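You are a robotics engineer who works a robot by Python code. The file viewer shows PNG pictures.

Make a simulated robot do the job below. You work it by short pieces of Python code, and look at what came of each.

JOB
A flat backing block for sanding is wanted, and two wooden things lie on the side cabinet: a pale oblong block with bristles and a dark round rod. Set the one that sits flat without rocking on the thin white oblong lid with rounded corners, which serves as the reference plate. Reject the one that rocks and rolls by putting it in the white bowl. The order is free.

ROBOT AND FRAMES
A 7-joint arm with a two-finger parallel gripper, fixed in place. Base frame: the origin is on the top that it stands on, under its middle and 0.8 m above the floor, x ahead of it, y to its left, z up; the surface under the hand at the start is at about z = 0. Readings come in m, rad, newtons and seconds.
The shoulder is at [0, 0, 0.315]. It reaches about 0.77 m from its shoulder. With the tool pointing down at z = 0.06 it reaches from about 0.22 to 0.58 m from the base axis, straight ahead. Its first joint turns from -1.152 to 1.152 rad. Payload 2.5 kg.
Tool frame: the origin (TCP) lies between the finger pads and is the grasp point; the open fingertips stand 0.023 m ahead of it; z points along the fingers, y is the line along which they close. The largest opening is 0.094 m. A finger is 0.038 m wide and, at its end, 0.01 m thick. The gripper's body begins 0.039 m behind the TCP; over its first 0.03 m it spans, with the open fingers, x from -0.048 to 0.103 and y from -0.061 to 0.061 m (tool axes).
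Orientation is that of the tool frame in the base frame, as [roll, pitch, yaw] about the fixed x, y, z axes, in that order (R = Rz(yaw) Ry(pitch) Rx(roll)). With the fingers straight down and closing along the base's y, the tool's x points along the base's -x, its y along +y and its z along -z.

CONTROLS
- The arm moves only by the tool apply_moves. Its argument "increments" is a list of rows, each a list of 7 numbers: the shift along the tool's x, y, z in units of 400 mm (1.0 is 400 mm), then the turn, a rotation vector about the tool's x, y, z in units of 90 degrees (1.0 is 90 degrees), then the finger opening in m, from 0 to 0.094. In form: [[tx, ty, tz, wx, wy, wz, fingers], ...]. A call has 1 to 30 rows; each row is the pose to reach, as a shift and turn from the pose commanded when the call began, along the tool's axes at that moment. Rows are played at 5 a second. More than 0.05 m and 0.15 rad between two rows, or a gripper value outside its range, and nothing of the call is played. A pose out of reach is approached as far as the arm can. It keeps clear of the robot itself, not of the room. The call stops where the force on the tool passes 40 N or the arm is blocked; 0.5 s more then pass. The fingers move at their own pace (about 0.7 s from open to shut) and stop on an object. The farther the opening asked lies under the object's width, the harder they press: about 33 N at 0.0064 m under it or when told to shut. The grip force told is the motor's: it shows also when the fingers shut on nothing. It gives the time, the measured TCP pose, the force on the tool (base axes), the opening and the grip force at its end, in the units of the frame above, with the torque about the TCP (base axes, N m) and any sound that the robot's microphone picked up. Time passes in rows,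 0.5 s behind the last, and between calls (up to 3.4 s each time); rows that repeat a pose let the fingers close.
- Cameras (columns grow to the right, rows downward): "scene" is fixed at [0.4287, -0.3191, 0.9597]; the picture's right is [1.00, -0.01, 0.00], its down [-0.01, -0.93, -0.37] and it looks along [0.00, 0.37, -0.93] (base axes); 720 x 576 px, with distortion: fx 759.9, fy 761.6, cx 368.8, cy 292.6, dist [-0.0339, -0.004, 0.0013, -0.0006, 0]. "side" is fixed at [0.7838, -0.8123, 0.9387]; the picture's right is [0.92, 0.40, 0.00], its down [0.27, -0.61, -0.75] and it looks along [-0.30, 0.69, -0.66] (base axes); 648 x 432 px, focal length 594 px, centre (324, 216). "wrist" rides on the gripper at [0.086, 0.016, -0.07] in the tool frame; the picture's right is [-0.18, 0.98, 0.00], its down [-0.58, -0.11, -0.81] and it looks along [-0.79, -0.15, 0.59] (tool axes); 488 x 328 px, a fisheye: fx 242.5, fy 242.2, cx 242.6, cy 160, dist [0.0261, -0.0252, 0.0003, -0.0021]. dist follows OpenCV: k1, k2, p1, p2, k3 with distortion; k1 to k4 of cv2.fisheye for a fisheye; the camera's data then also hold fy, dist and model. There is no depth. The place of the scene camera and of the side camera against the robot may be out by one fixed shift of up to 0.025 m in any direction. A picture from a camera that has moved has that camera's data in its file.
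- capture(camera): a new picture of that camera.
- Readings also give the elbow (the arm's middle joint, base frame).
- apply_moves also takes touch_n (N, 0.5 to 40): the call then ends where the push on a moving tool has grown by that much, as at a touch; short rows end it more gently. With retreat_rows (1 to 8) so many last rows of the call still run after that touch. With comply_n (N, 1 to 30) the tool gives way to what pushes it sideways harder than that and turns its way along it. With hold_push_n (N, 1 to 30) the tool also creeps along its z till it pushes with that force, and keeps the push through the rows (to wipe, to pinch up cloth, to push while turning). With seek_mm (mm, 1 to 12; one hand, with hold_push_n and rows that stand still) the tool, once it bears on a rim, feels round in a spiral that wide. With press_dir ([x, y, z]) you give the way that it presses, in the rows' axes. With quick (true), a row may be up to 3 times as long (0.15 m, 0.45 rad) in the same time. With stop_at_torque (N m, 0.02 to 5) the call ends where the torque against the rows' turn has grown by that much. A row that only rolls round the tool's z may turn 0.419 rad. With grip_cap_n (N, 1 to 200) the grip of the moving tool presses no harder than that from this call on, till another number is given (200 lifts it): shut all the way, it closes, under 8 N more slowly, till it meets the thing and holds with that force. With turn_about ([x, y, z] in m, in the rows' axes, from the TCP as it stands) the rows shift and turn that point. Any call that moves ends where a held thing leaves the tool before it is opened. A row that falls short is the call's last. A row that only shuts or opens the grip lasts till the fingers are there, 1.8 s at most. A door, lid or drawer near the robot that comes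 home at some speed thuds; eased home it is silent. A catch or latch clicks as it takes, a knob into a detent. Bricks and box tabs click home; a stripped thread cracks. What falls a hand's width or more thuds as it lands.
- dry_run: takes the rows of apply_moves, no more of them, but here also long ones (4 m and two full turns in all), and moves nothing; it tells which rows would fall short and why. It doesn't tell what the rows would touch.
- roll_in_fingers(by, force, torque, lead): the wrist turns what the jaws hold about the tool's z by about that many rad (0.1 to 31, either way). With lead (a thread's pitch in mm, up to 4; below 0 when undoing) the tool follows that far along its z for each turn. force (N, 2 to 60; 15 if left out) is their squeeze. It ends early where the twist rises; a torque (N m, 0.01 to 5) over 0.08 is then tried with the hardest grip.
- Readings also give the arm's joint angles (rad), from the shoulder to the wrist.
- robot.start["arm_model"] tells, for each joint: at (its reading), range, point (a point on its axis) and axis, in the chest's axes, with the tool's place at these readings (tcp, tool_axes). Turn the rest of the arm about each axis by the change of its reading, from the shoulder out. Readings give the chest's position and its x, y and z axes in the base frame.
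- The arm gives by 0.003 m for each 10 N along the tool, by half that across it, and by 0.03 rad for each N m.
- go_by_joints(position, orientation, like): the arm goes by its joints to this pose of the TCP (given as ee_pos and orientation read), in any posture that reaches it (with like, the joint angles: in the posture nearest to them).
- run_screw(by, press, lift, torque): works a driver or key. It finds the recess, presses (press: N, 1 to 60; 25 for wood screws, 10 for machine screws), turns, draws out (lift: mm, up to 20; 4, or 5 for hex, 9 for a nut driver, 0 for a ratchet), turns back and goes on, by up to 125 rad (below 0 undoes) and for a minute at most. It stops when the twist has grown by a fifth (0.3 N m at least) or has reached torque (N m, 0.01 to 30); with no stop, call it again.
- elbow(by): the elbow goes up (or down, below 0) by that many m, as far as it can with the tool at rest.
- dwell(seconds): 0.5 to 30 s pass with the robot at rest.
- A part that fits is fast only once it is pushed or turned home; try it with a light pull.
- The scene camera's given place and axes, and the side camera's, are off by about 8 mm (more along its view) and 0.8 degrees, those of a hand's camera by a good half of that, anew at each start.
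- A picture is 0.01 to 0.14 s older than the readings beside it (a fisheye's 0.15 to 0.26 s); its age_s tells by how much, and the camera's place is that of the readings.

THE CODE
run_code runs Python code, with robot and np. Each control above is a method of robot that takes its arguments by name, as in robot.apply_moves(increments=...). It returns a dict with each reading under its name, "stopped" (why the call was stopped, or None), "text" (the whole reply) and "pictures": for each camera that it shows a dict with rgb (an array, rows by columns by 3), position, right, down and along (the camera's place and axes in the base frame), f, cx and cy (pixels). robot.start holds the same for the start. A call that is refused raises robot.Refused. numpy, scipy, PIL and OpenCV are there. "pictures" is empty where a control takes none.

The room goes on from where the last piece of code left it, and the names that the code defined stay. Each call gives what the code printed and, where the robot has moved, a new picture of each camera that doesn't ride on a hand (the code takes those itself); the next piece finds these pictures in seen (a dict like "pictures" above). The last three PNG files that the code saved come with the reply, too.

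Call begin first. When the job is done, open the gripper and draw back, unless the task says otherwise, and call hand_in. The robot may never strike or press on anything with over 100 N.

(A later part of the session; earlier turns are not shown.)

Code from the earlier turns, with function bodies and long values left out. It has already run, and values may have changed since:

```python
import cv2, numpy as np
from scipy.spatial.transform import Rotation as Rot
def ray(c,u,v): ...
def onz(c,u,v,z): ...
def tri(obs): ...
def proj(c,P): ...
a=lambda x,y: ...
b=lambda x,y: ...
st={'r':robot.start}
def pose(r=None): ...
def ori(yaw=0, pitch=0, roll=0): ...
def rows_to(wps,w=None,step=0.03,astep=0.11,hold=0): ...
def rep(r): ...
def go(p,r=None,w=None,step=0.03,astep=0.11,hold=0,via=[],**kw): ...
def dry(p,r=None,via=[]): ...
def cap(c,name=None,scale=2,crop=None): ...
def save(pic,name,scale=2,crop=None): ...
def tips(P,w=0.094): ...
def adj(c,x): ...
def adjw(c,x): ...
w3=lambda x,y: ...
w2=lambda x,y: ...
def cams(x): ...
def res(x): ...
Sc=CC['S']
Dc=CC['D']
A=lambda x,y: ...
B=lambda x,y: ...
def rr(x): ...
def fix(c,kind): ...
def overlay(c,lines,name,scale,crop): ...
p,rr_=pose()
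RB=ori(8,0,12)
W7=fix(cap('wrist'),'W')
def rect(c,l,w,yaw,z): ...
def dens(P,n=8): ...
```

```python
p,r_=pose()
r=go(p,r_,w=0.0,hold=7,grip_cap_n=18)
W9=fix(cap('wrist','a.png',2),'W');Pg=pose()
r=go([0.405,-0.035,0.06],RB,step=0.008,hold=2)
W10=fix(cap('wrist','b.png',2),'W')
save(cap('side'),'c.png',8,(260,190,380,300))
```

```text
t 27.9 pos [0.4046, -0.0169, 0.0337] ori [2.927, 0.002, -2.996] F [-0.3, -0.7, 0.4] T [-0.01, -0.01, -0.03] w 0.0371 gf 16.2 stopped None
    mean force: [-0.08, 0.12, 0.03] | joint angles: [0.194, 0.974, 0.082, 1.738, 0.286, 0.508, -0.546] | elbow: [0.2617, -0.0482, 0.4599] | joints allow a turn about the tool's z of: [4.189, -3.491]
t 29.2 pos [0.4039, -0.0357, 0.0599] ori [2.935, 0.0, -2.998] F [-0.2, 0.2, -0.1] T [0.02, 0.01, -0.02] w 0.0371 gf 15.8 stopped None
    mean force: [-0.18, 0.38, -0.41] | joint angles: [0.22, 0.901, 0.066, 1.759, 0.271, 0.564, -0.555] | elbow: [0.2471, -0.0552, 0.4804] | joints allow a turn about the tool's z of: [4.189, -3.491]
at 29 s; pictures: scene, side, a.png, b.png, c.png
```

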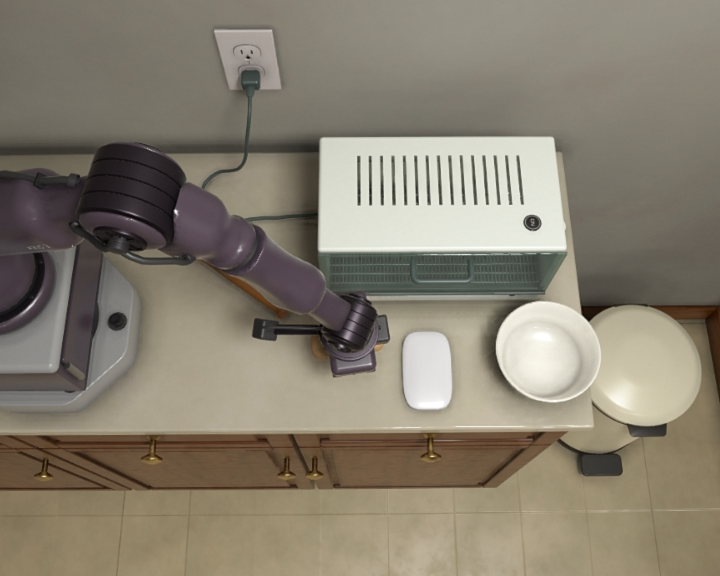

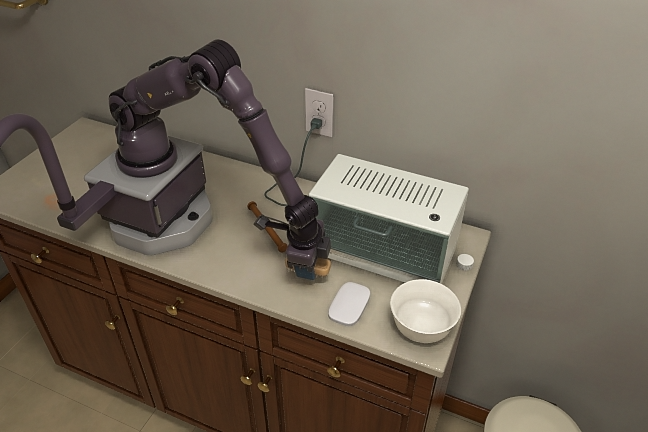

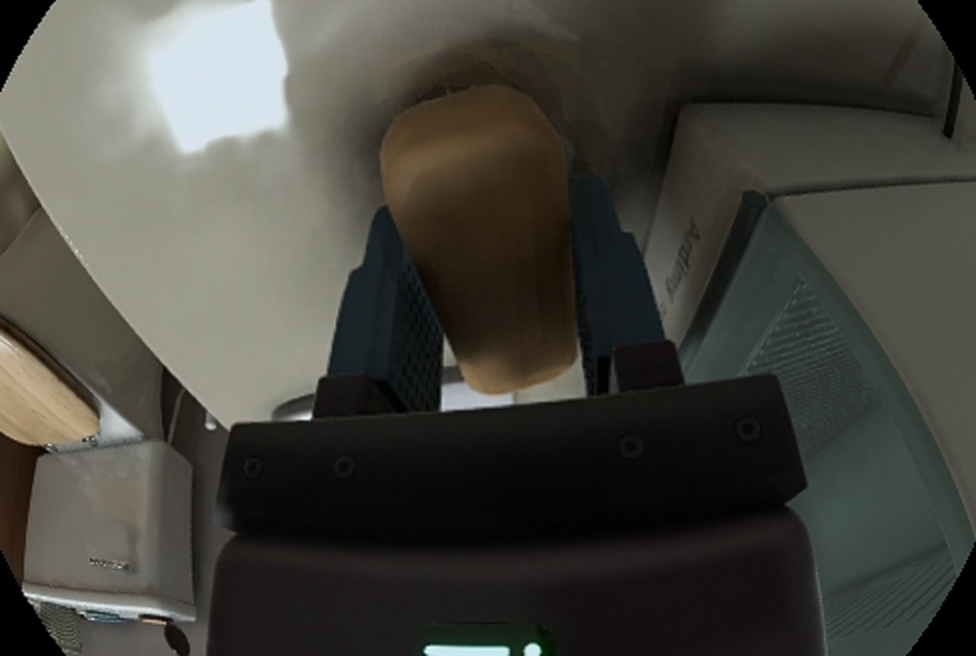

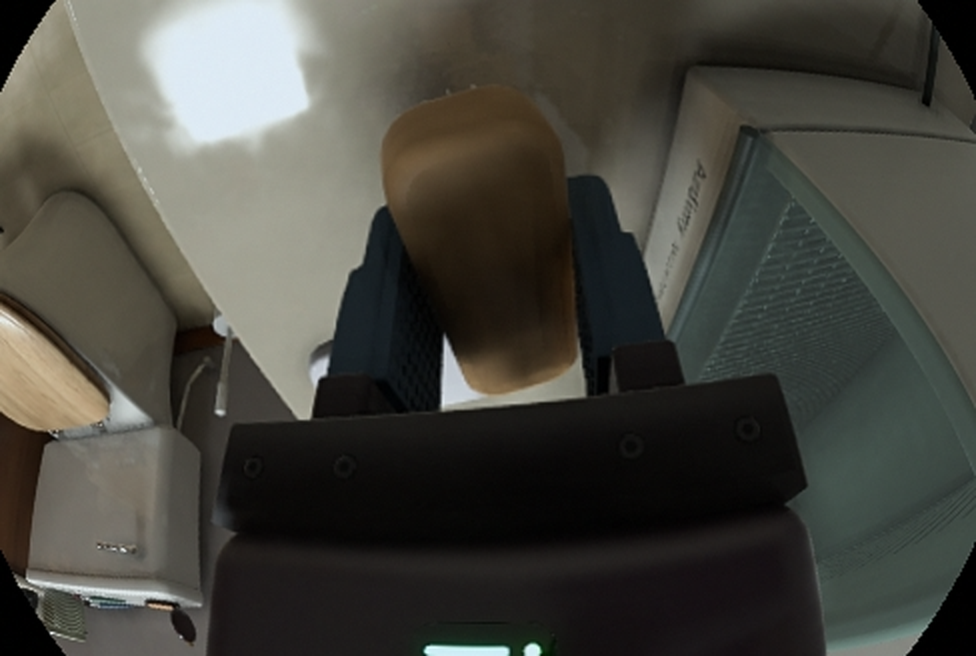

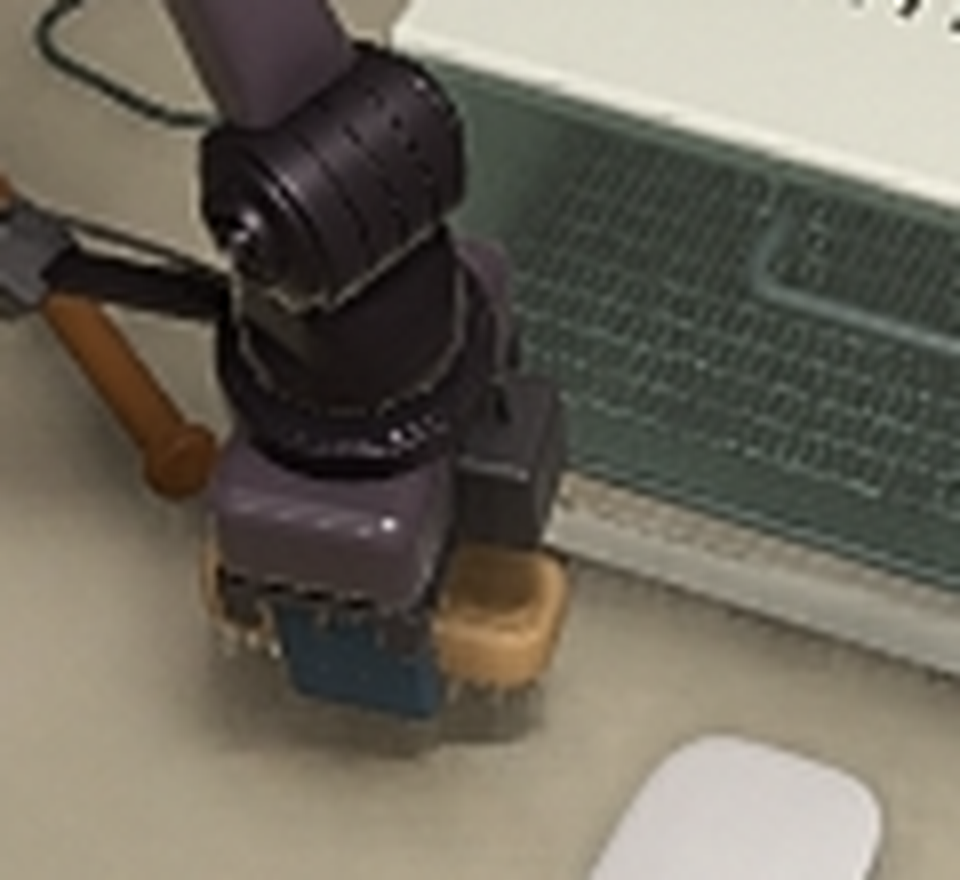

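```python
go([0.41,-0.085,0.085],RB,step=0.015)
RL=ori(90,0,12)
dry([0.513,-0.059,0.04],RL,via=[([0.42,-0.085,0.085],RL),([0.513,-0.075,0.075],RL)])
go([0.42,-0.085,0.085],RL,astep=0.09,hold=1)
save(cap('side'),'a.png',8,(250,200,370,320))
go([0.513,-0.066,0.065],RL,step=0.015,hold=2)
W11=fix(cap('wrist','b.png',3),'W')
save(cap('side'),'c.png',8,(300,220,420,340))
```

```text
t 30.4 pos [0.4115, -0.0842, 0.0846] ori [2.936, 0.001, -3.006] F [0.2, -0.9, 0.5] T [0.0, 0.01, 0.01] w 0.0371 gf 15.9 stopped None
    joint angles: [0.316, 0.866, 0.049, 1.7, 0.244, 0.675, -0.618] | elbow: [0.2328, -0.0793, 0.4899] | joints allow a turn about the tool's z of: [4.189, -3.316]
every row is in reach
t 33.9 pos [0.4196, -0.0842, 0.0846] ori [2.931, 0.002, -1.574] F [-0.2, 0.5, -0.1] T [0.02, -0.04, -0.01] w 0.0371 gf 15.7 stopped None
    joint angles: [0.342, 0.946, 0.222, 1.546, -0.279, 0.895, -1.559] | elbow: [0.2459, -0.0815, 0.4696] | joints allow a turn about the tool's z of: [5.411, -1.92]
t 35.8 pos [0.5115, -0.0655, 0.0649] ori [2.936, 0.003, -1.568] F [-0.3, 0.1, 0.0] T [0.02, 0.0, -0.02] w 0.0371 gf 16.1 stopped None
    mean force: [0.73, -0.12, -0.81] | joint angles: [0.23, 1.248, 0.234, 0.965, -0.271, 1.162, -1.571] | elbow: [0.2862, -0.0587, 0.3871] | joints allow a turn about the tool's z of: [5.061, -1.571]
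at 36 s; pictures: scene, side, a.png, b.png, c.png
```

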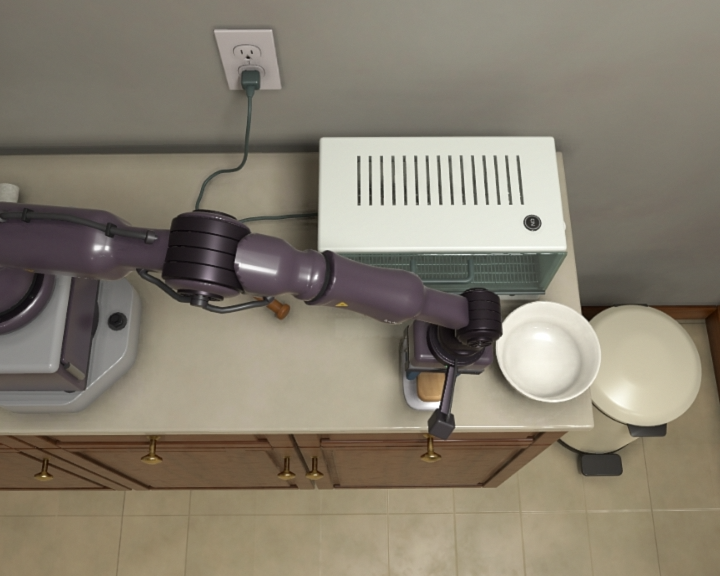

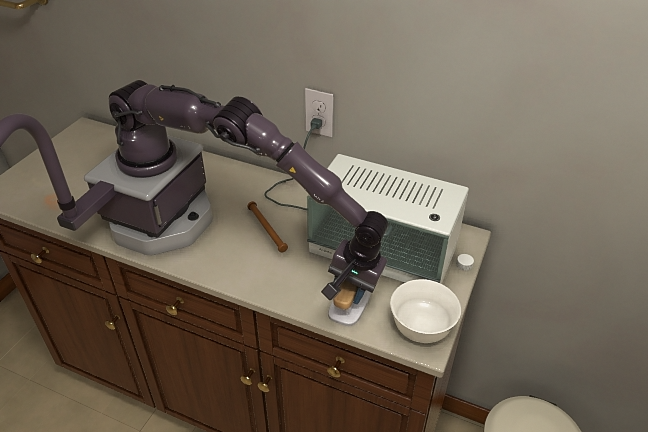

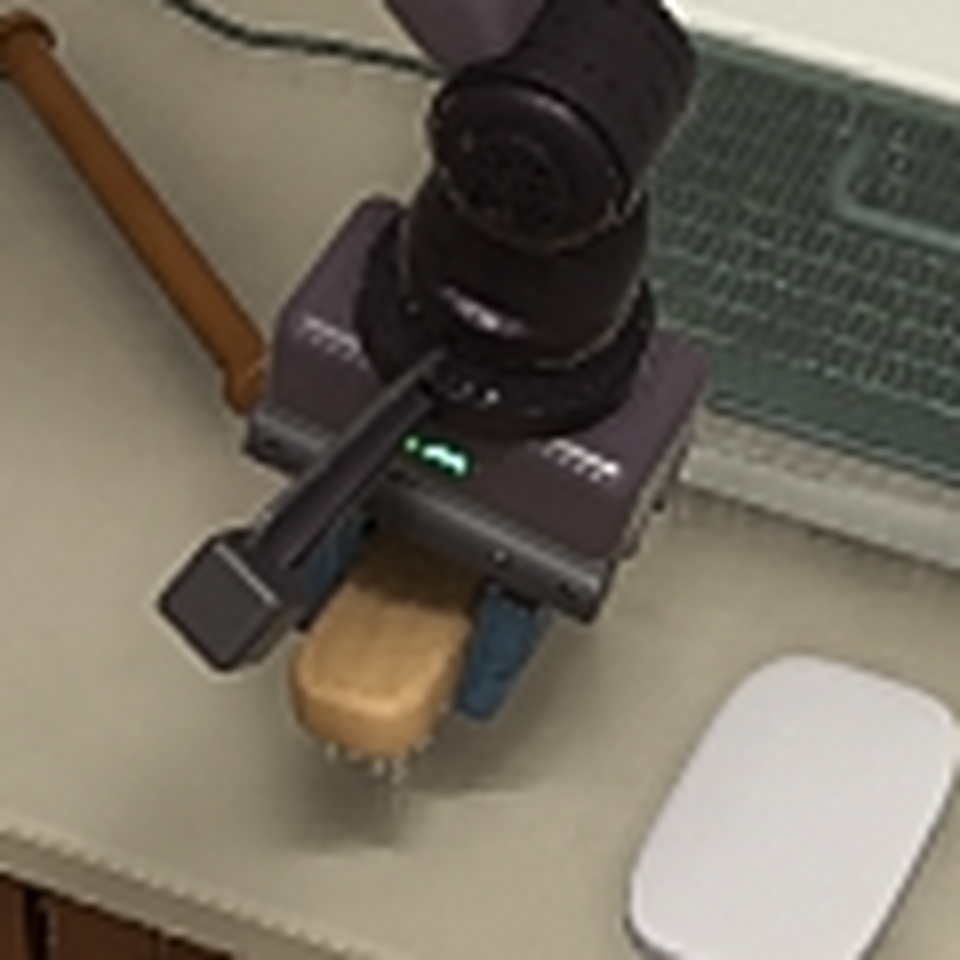

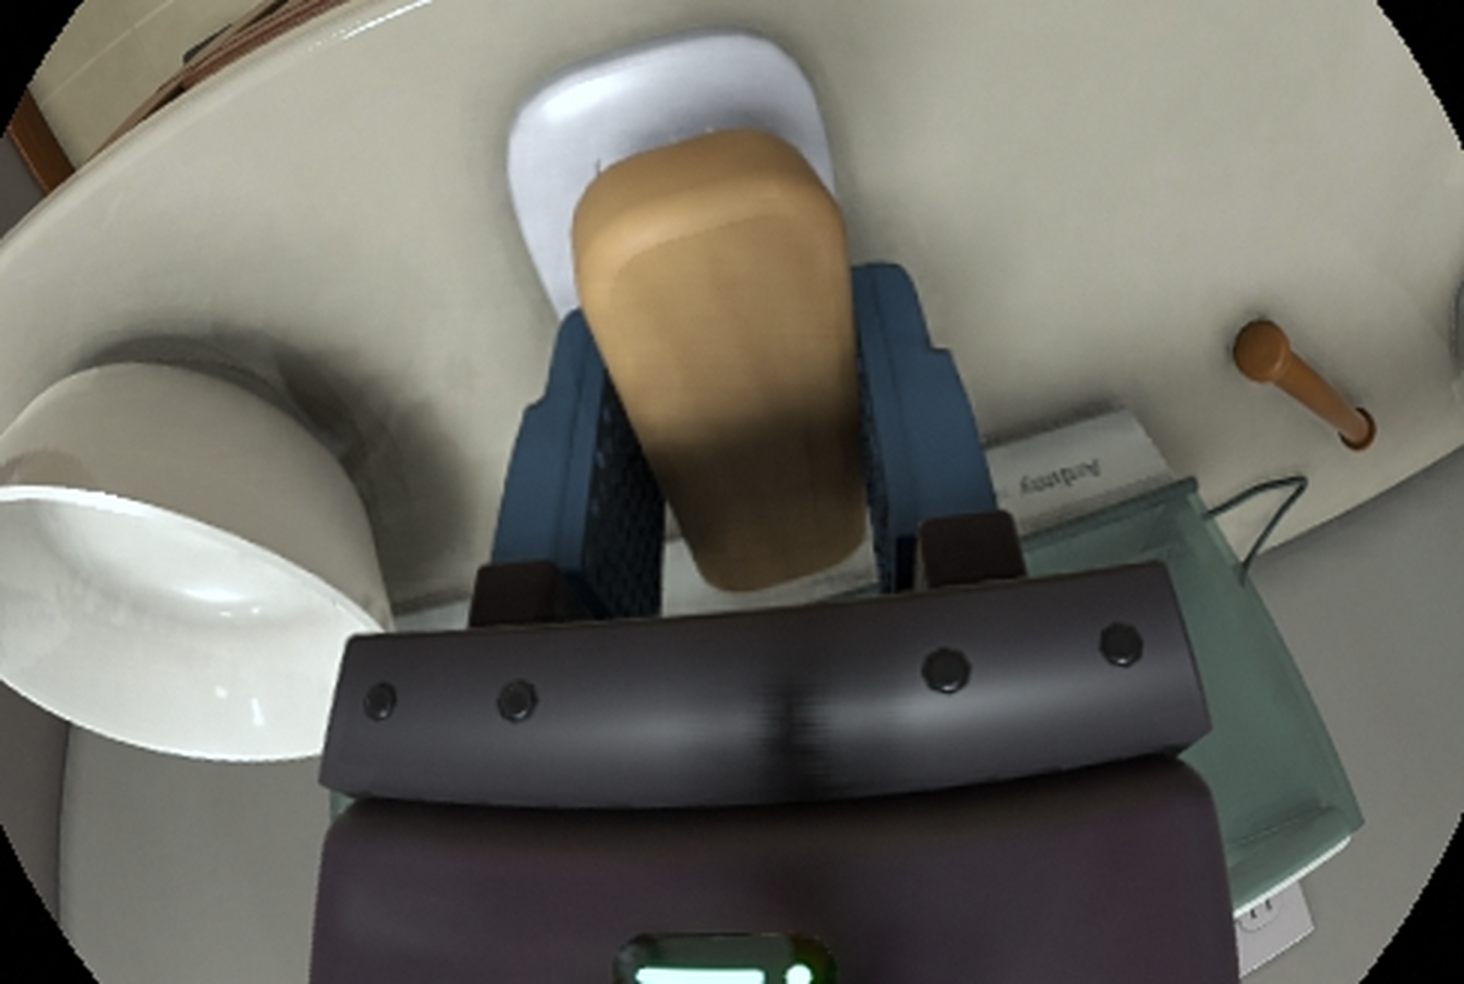

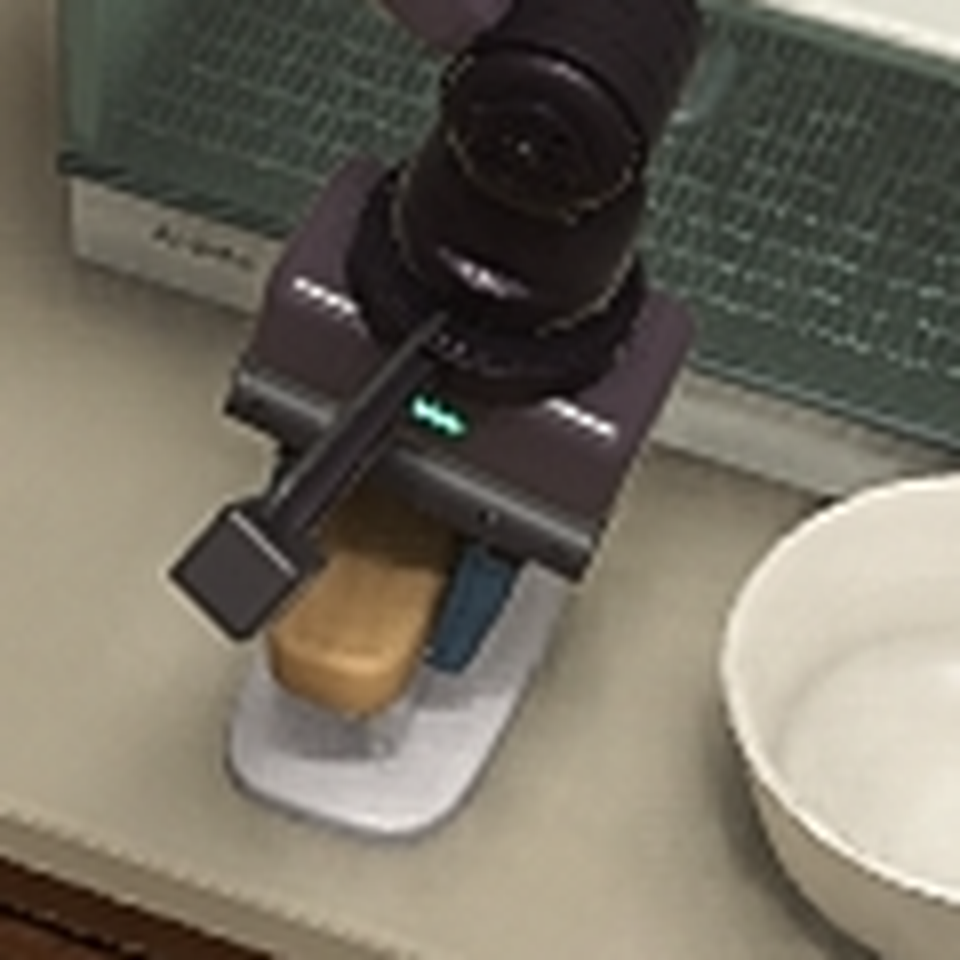

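```python
print([onz(W11,*w3(*q),0.003) for q in [(508,160),(558,312),(832,180),(630,58)]])
go([0.514,-0.0585,0.052],RL,step=0.005,touch_n=3,hold=1)
r=go([0.514,-0.0585,0.032],RL,step=0.0012,touch_n=1.8)
W12=fix(cap('wrist','b.png',2),'W')
save(cap('side'),'c.png',8,(300,220,420,340))
```

```text
[array([ 0.5386, -0.0982,  0.003 ]), array([ 0.5419, -0.0586,  0.003 ]), array([ 0.476 , -0.0727,  0.003 ]), array([ 0.5106, -0.1107,  0.003 ])]
t 37.0 pos [0.515, -0.0602, 0.0526] ori [2.936, 0.001, -1.568] F [0.5, 0.3, 0.9] T [0.0, 0.0, 0.0] w 0.0371 gf 15.5 stopped None
    joint angles: [0.213, 1.288, 0.234, 0.927, -0.271, 1.159, -1.562] | elbow: [0.2863, -0.0561, 0.3742] | joints allow a turn about the tool's z of: [5.061, -1.571]
t 39.6 pos [0.516, -0.0599, 0.0438] ori [2.927, 0.001, -1.568] F [-0.2, -0.3, 0.4] T [0.01, -0.02, -0.02] w 0.0371 gf 15.4 stopped stopped in row 10: the force on the tool changed by as much as was asked; the commanded pose now lies on the row's line, as far along as the tool got
    joint angles: [0.209, 1.319, 0.23, 0.895, -0.272, 1.166, -1.566] | elbow: [0.2892, -0.0562, 0.3655] | joints allow a turn about the tool's z of: [5.061, -1.571] | stopped in row 10: the force on the tool changed by as much as was asked; the commanded pose now lies on the row's line, as far along as the tool got
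at 40 s; pictures: scene, side, b.png, c.png
```

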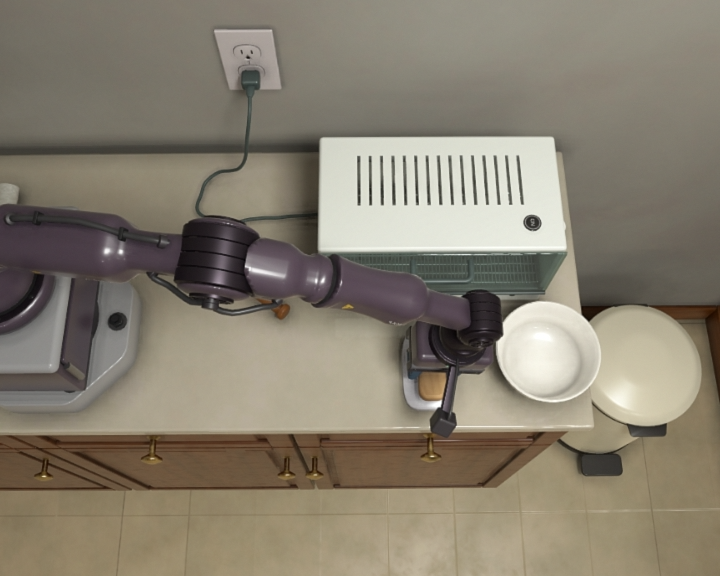

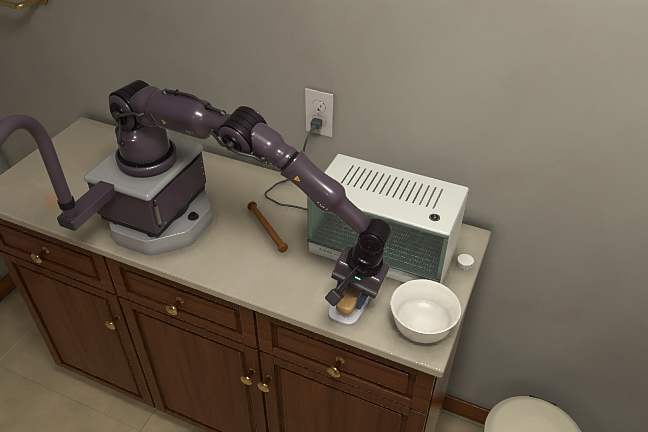

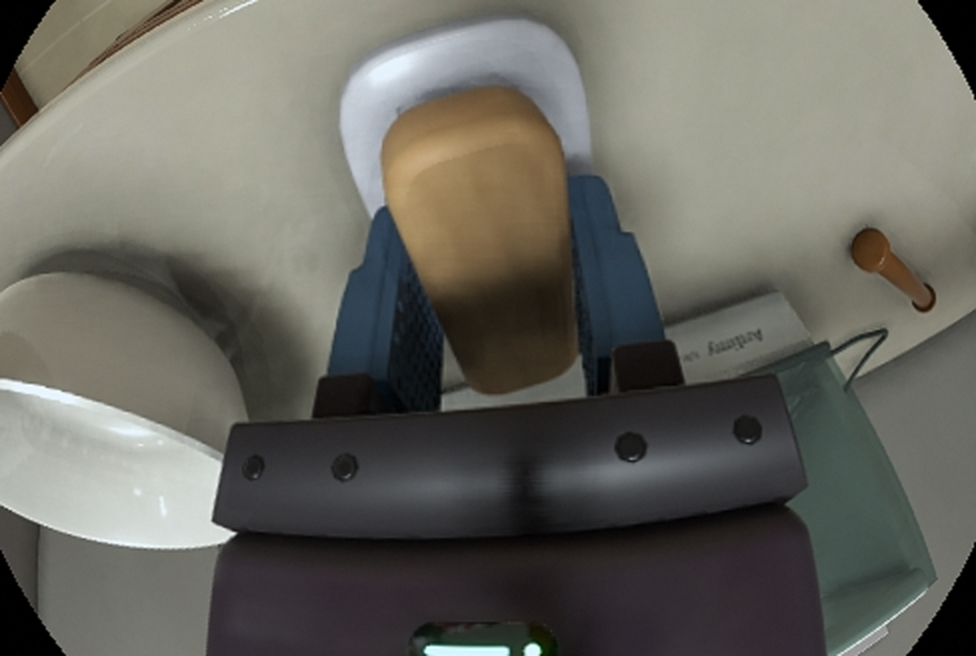

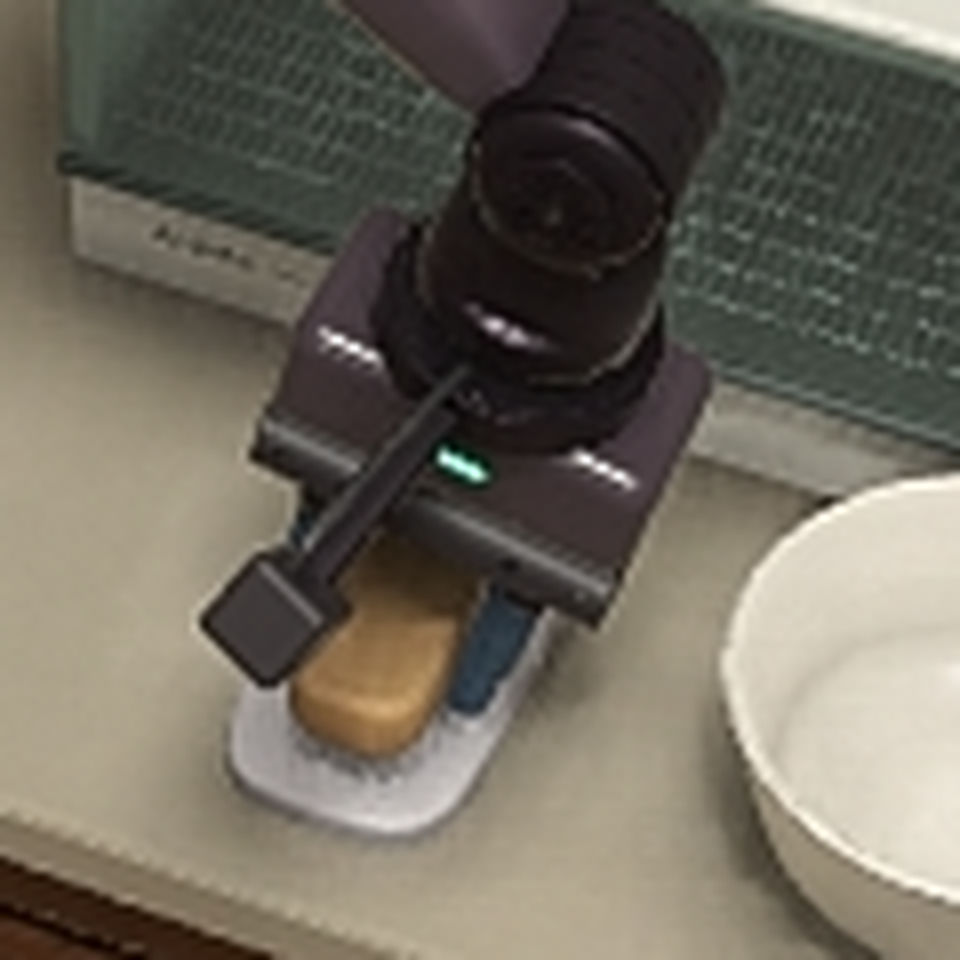

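```python
go([0.5125,-0.058,0.049],RL,step=0.003,hold=2)
r=go([0.5125,-0.058,0.036],RL,step=0.001,touch_n=3)
r=robot.dwell(seconds=1.0);rep(r);st['r']=r
W12=fix(cap('wrist','b.png',2),'W')
save(cap('side'),'c.png',8,(300,220,420,340))
```

```text
t 40.6 pos [0.5107, -0.0571, 0.0497] ori [2.935, 0.003, -1.576] F [0.3, 0.1, -0.4] T [-0.01, 0.02, -0.02] w 0.0371 gf 15.5 stopped None
    mean force: [0.3, -0.04, -0.84] | joint angles: [0.213, 1.281, 0.232, 0.956, -0.269, 1.136, -1.548] | elbow: [0.2895, -0.0561, 0.3741] | joints allow a turn about the tool's z of: [5.061, -1.571]
t 42.8 pos [0.5126, -0.0574, 0.0438] ori [2.934, 0.003, -1.574] F [-0.2, 0.6, 0.7] T [-0.02, 0.02, -0.06] w 0.0371 gf 16.3 stopped stopped in row 9: the force on the tool changed by as much as was asked; the commanded pose now lies on the row's line, as far along as the tool got
    joint angles: [0.211, 1.299, 0.23, 0.939, -0.271, 1.138, -1.55] | elbow: [0.2934, -0.0581, 0.371] | joints allow a turn about the tool's z of: [5.061, -1.571] | stopped in row 9: the force on the tool changed by as much as was asked; the commanded pose now lies on the row's line, as far along as the tool got
t 43.8 pos [0.5127, -0.0575, 0.0438] ori [2.935, 0.003, -1.576] F [0.4, 0.1, 1.0] T [0.03, 0.0, -0.02] w 0.0371 gf 15.2 stopped None
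    mean force: [0.1, -0.02, 0.64] | joint angles: [0.211, 1.299, 0.23, 0.939, -0.271, 1.136, -1.55] | elbow: [0.2934, -0.0581, 0.371]
at 44 s; pictures: scene, side, b.png, c.png
```

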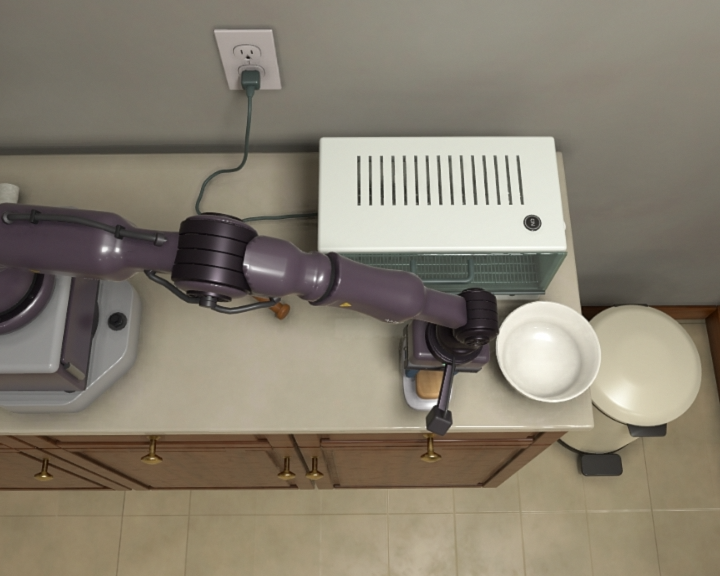

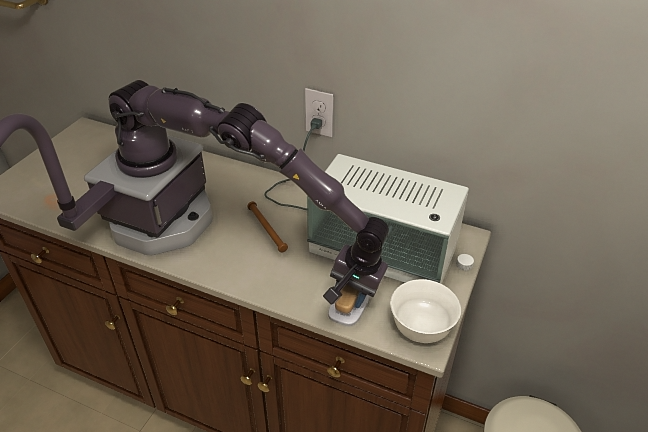

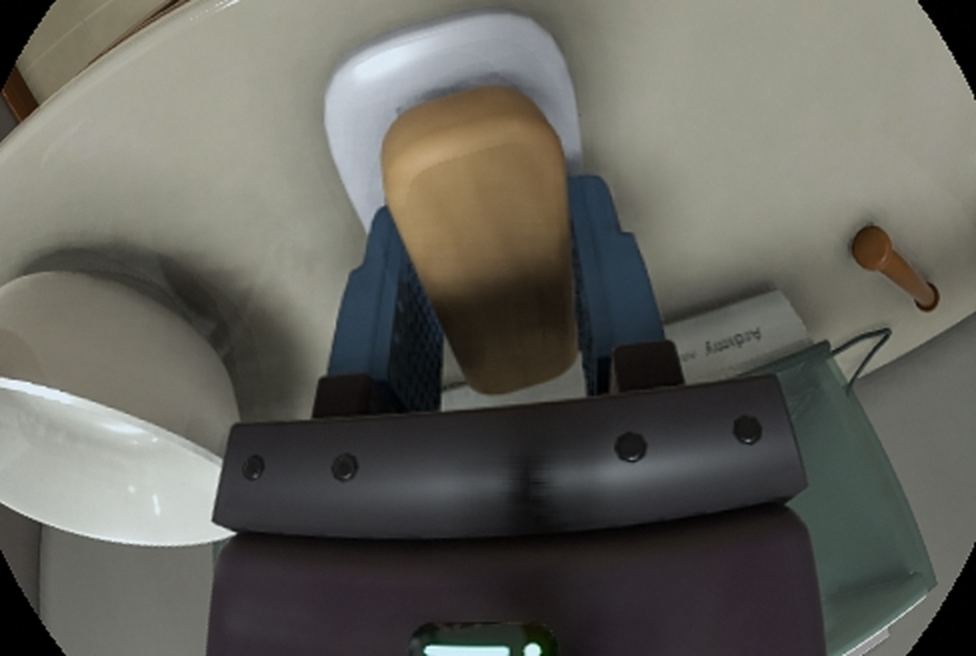

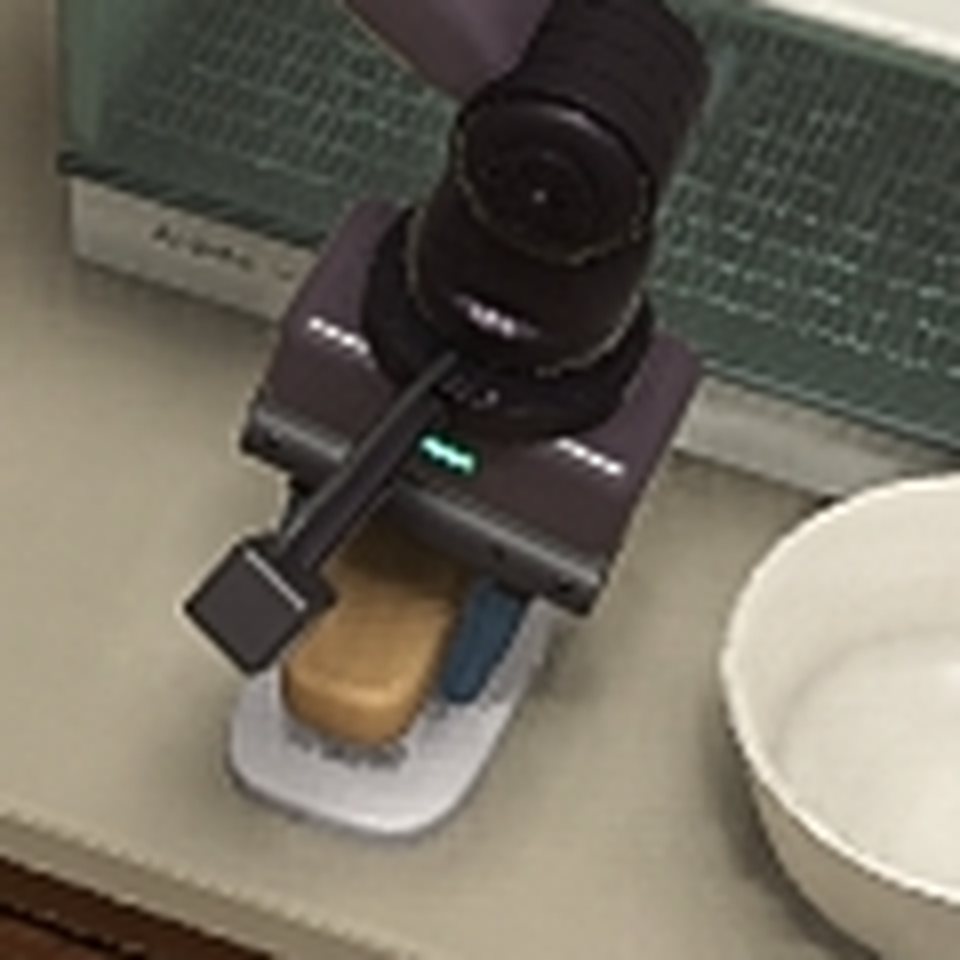

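```python
p,r_=pose()
go(p,r_,w=0.058,hold=4)
p,r_=pose()
go(p+r_.apply([0,0,-0.045])+[0,-0.006,0],r_,step=0.008)
go([0.48,-0.09,0.13],ori(90,0,0),step=0.02)
go([0.33,-0.08,0.16],ori(90,0,0),hold=1)
save(cap('side'),'a.png',9,(300,250,420,350));save(cap('scene'),'b.png',7,(370,300,510,430))
```

```text
t 45.2 pos [0.5127, -0.0573, 0.0438] ori [2.935, -0.007, -1.577] F [0.5, 0.0, 0.4] T [0.01, -0.04, 0.01] w 0.0579 gf 0.1 stopped None
    mean force: [-0.03, -0.13, -0.16] | joint angles: [0.206, 1.297, 0.225, 0.939, -0.274, 1.136, -1.543] | elbow: [0.2916, -0.0542, 0.3726] | joints allow a turn about the tool's z of: [5.061, -1.571]
t 46.9 pos [0.5226, -0.0632, 0.0881] ori [2.935, -0.007, -1.577] F [0.2, -0.3, 0.2] T [-0.01, -0.01, 0.04] w 0.0579 gf 0.0 stopped None
    joint angles: [0.213, 1.239, 0.234, 0.899, -0.265, 1.234, -1.562] | elbow: [0.2864, -0.0544, 0.3869] | joints allow a turn about the tool's z of: [5.061, -1.571]
t 48.1 pos [0.4799, -0.0914, 0.1305] ori [3.138, -0.003, -1.567] F [0.9, -0.4, 0.2] T [0.01, 0.01, 0.0] w 0.0579 gf 0.0 stopped None
    joint angles: [0.356, 0.899, 0.257, 1.436, -0.271, 0.843, -1.587] | elbow: [0.2371, -0.0802, 0.4816] | joints allow a turn about the tool's z of: [5.411, -1.745]
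t 49.7 pos [0.329, -0.0802, 0.16] ori [-3.141, 0.003, -1.567] F [0.1, 0.0, -0.4] T [0.0, -0.02, 0.0] w 0.0579 gf 0.0 stopped None
    joint angles: [0.496, 0.478, 0.291, 2.131, -0.244, 0.564, -1.602] | elbow: [0.1462, -0.069, 0.5699] | joints allow a turn about the tool's z of: [5.76, -1.92]
at 50 s; pictures: scene, side, a.png, b.png
```

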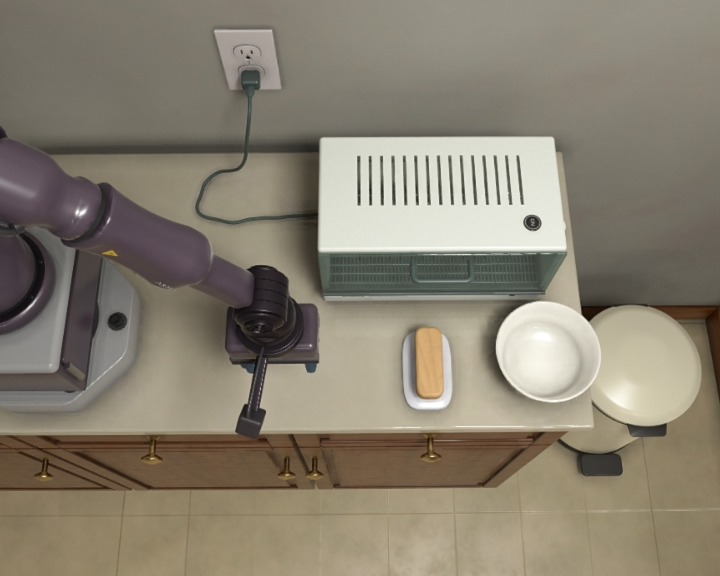

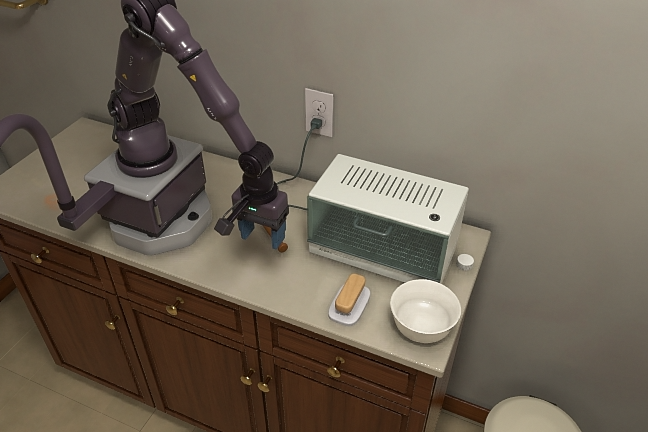

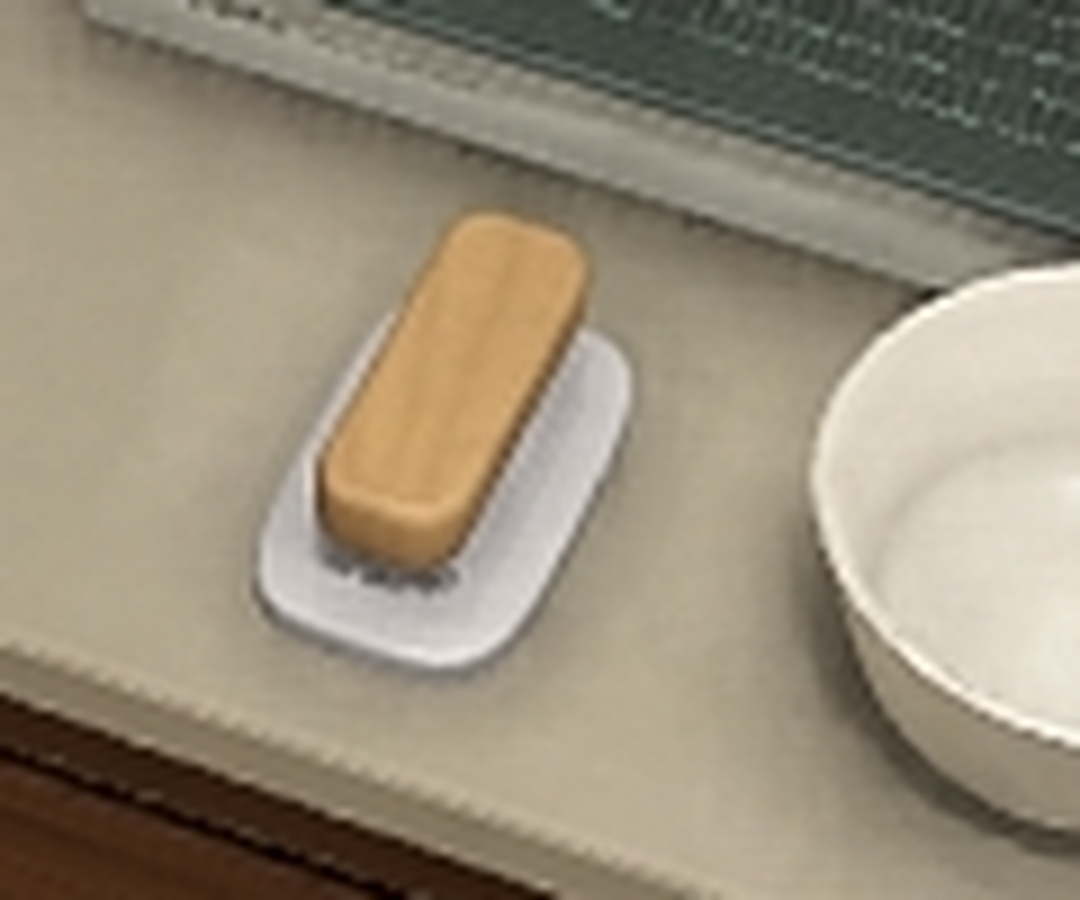

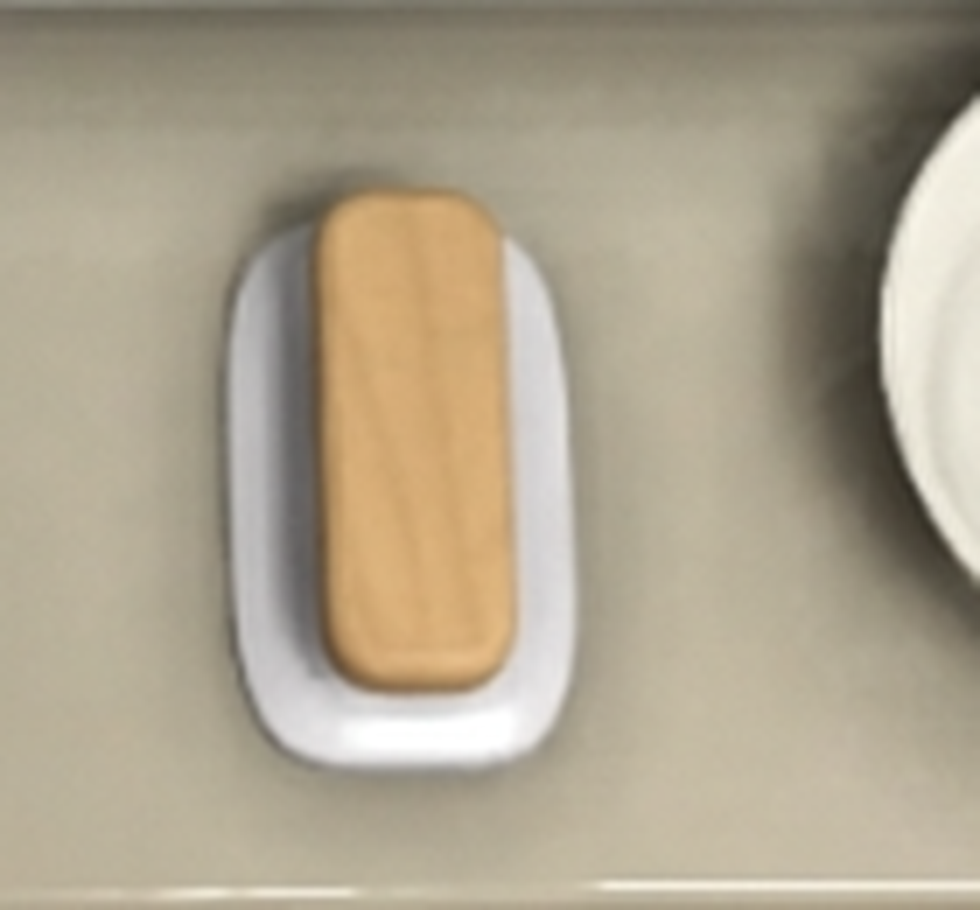

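```python
rA=np.array([0.1741,0.1284,0.011]);rB=np.array([0.319,0.0202,0.011])
u=(rB-rA)/np.linalg.norm(rB-rA);print(np.linalg.norm(rB-rA),np.degrees(np.arctan2(u[1],u[0])))
yawR=180+np.degrees(np.arctan2(u[1],u[0]));RR=ori(yawR)
g=rA+u*0.146
dry([g[0],g[1],0.025],RR,via=[([0.28,-0.02,0.15],RR),([g[0],g[1],0.09],RR)])
go([0.28,-0.02,0.15],RR,w=0.045)
go([g[0],g[1],0.075],RR,step=0.015,hold=3)
W13=fix(cap('wrist'),'W')
nrm=np.array([-u[1],u[0],0])
overlay(W13,[(dens([rA+nrm*0.0075,rB+nrm*0.0075,rB-nrm*0.0075,rA-nrm*0.0075,rA+nrm*0.0075],15),(255,0,0))],'a.png',3,(0,0,488,328))
```

```text
0.18084039924751327 -36.749501913871875
every row is in reach
t 52.0 pos [0.2806, -0.0189, 0.1483] ori [-3.138, 0.002, -0.644] F [0.5, -0.5, 0.0] T [-0.01, 0.0, 0.05] w 0.045 gf 0.0 stopped None
    joint angles: [0.539, 0.426, 0.511, 2.354, -0.471, 0.454, -2.135] | elbow: [0.1339, -0.0614, 0.5787] | joints allow a turn about the tool's z of: [6.283, -1.396]
t 54.1 pos [0.292, 0.0407, 0.0764] ori [-3.138, 0.002, -0.644] F [-0.1, 0.0, 0.3] T [0.01, 0.01, 0.0] w 0.045 gf 0.1 stopped None
    mean force: [-0.12, 0.05, -0.14] | joint angles: [0.098, 0.679, 0.253, 2.272, -0.653, 0.255, -1.759] | elbow: [0.2092, -0.0117, 0.531] | joints allow a turn about the tool's z of: [6.283, -1.745]
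at 54 s; pictures: scene, side, a.png
```

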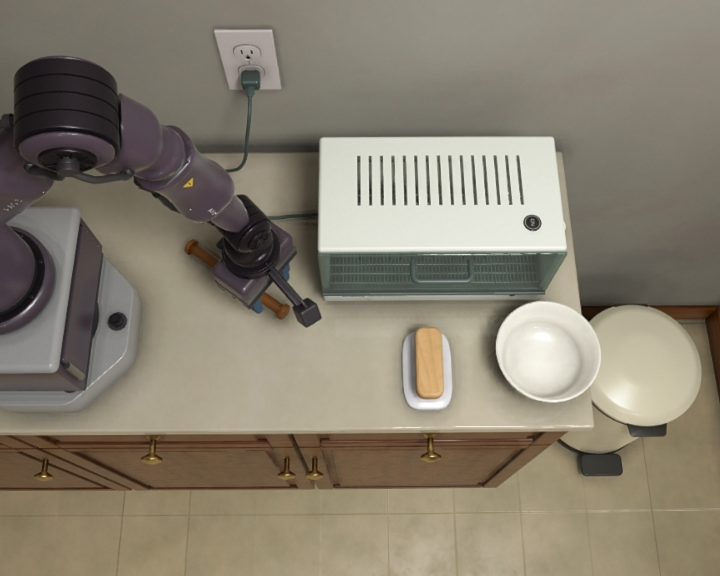

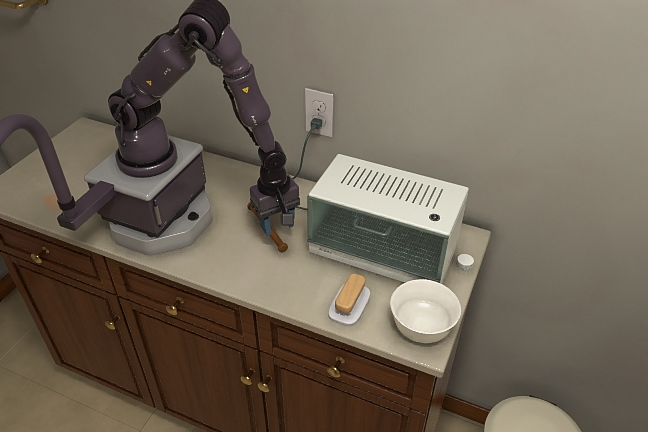

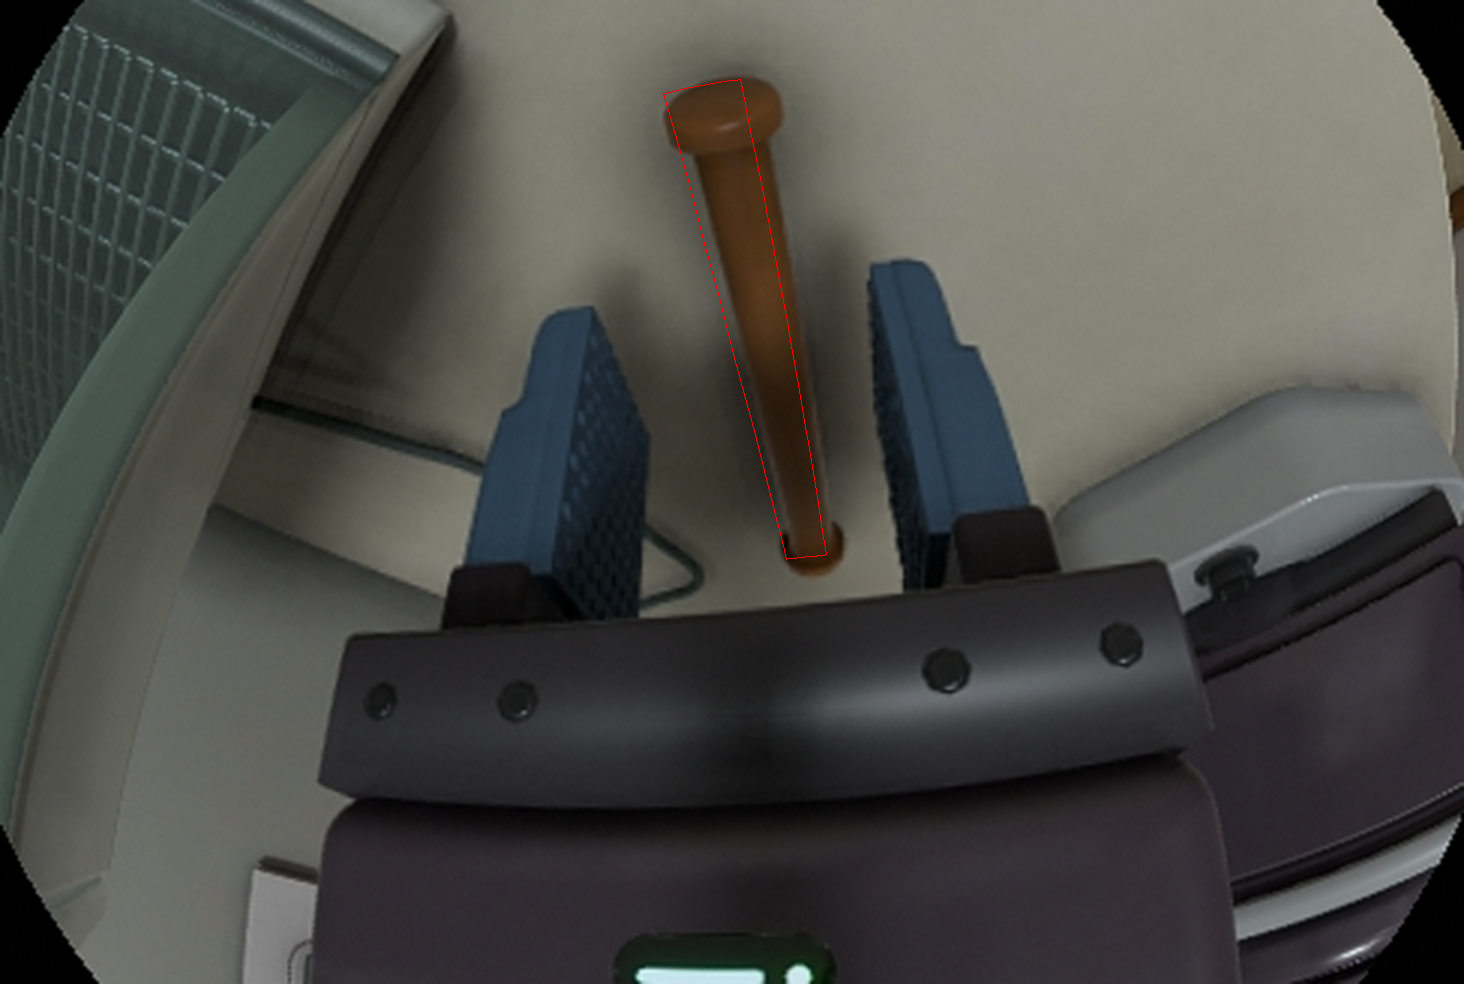

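```python
eB=onz(W13,*w3(722,114),0.011);eA=onz(W13,*w3(813,548),0.011);mid=onz(W13,*w3(768,300),0.011)
print(eB,eA,mid,(eB-rA)@u,(eB-rA)@nrm,(eA-rA)@u,(eA-rA)@nrm,(mid-rA)@nrm)
g2=rA+u*0.1445-nrm*0.0025
go([g2[0],g2[1],0.05],RR,step=0.008)
r=go([g2[0],g2[1],0.0255],RR,step=0.004,touch_n=3,hold=1)
W14=fix(cap('wrist','a.png',3),'W')
save(cap('side'),'b.png',8,(220,160,340,280))
```

```text
[0.3118 0.0223 0.011 ] [0.1768 0.1225 0.011 ] [0.2709 0.0512 0.011 ] 0.17382673612689517 -0.0026446758066841674 0.0057065541319790535 -0.003110609824083868 -0.003941084829140104
t 55.4 pos [0.2875, 0.0396, 0.0506] ori [3.141, -0.001, -0.639] F [-0.5, 0.3, -0.5] T [-0.01, 0.02, -0.03] w 0.045 gf 0.1 stopped None
    joint angles: [-0.002, 0.763, 0.145, 2.262, -0.698, 0.159, -1.703] | elbow: [0.2283, 0.0058, 0.5158] | joints allow a turn about the tool's z of: [6.283, -1.745]
t 57.1 pos [0.2886, 0.0398, 0.0243] ori [3.141, 0.0, -0.639] F [0.2, 0.4, -0.2] T [-0.01, 0.01, 0.02] w 0.045 gf 0.0 stopped None
    joint angles: [-0.066, 0.852, 0.075, 2.224, -0.716, 0.089, -1.674] | elbow: [0.2444, 0.0181, 0.4918] | joints allow a turn about the tool's z of: [6.283, -1.92]
at 57 s; pictures: scene, side, a.png, b.png
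```

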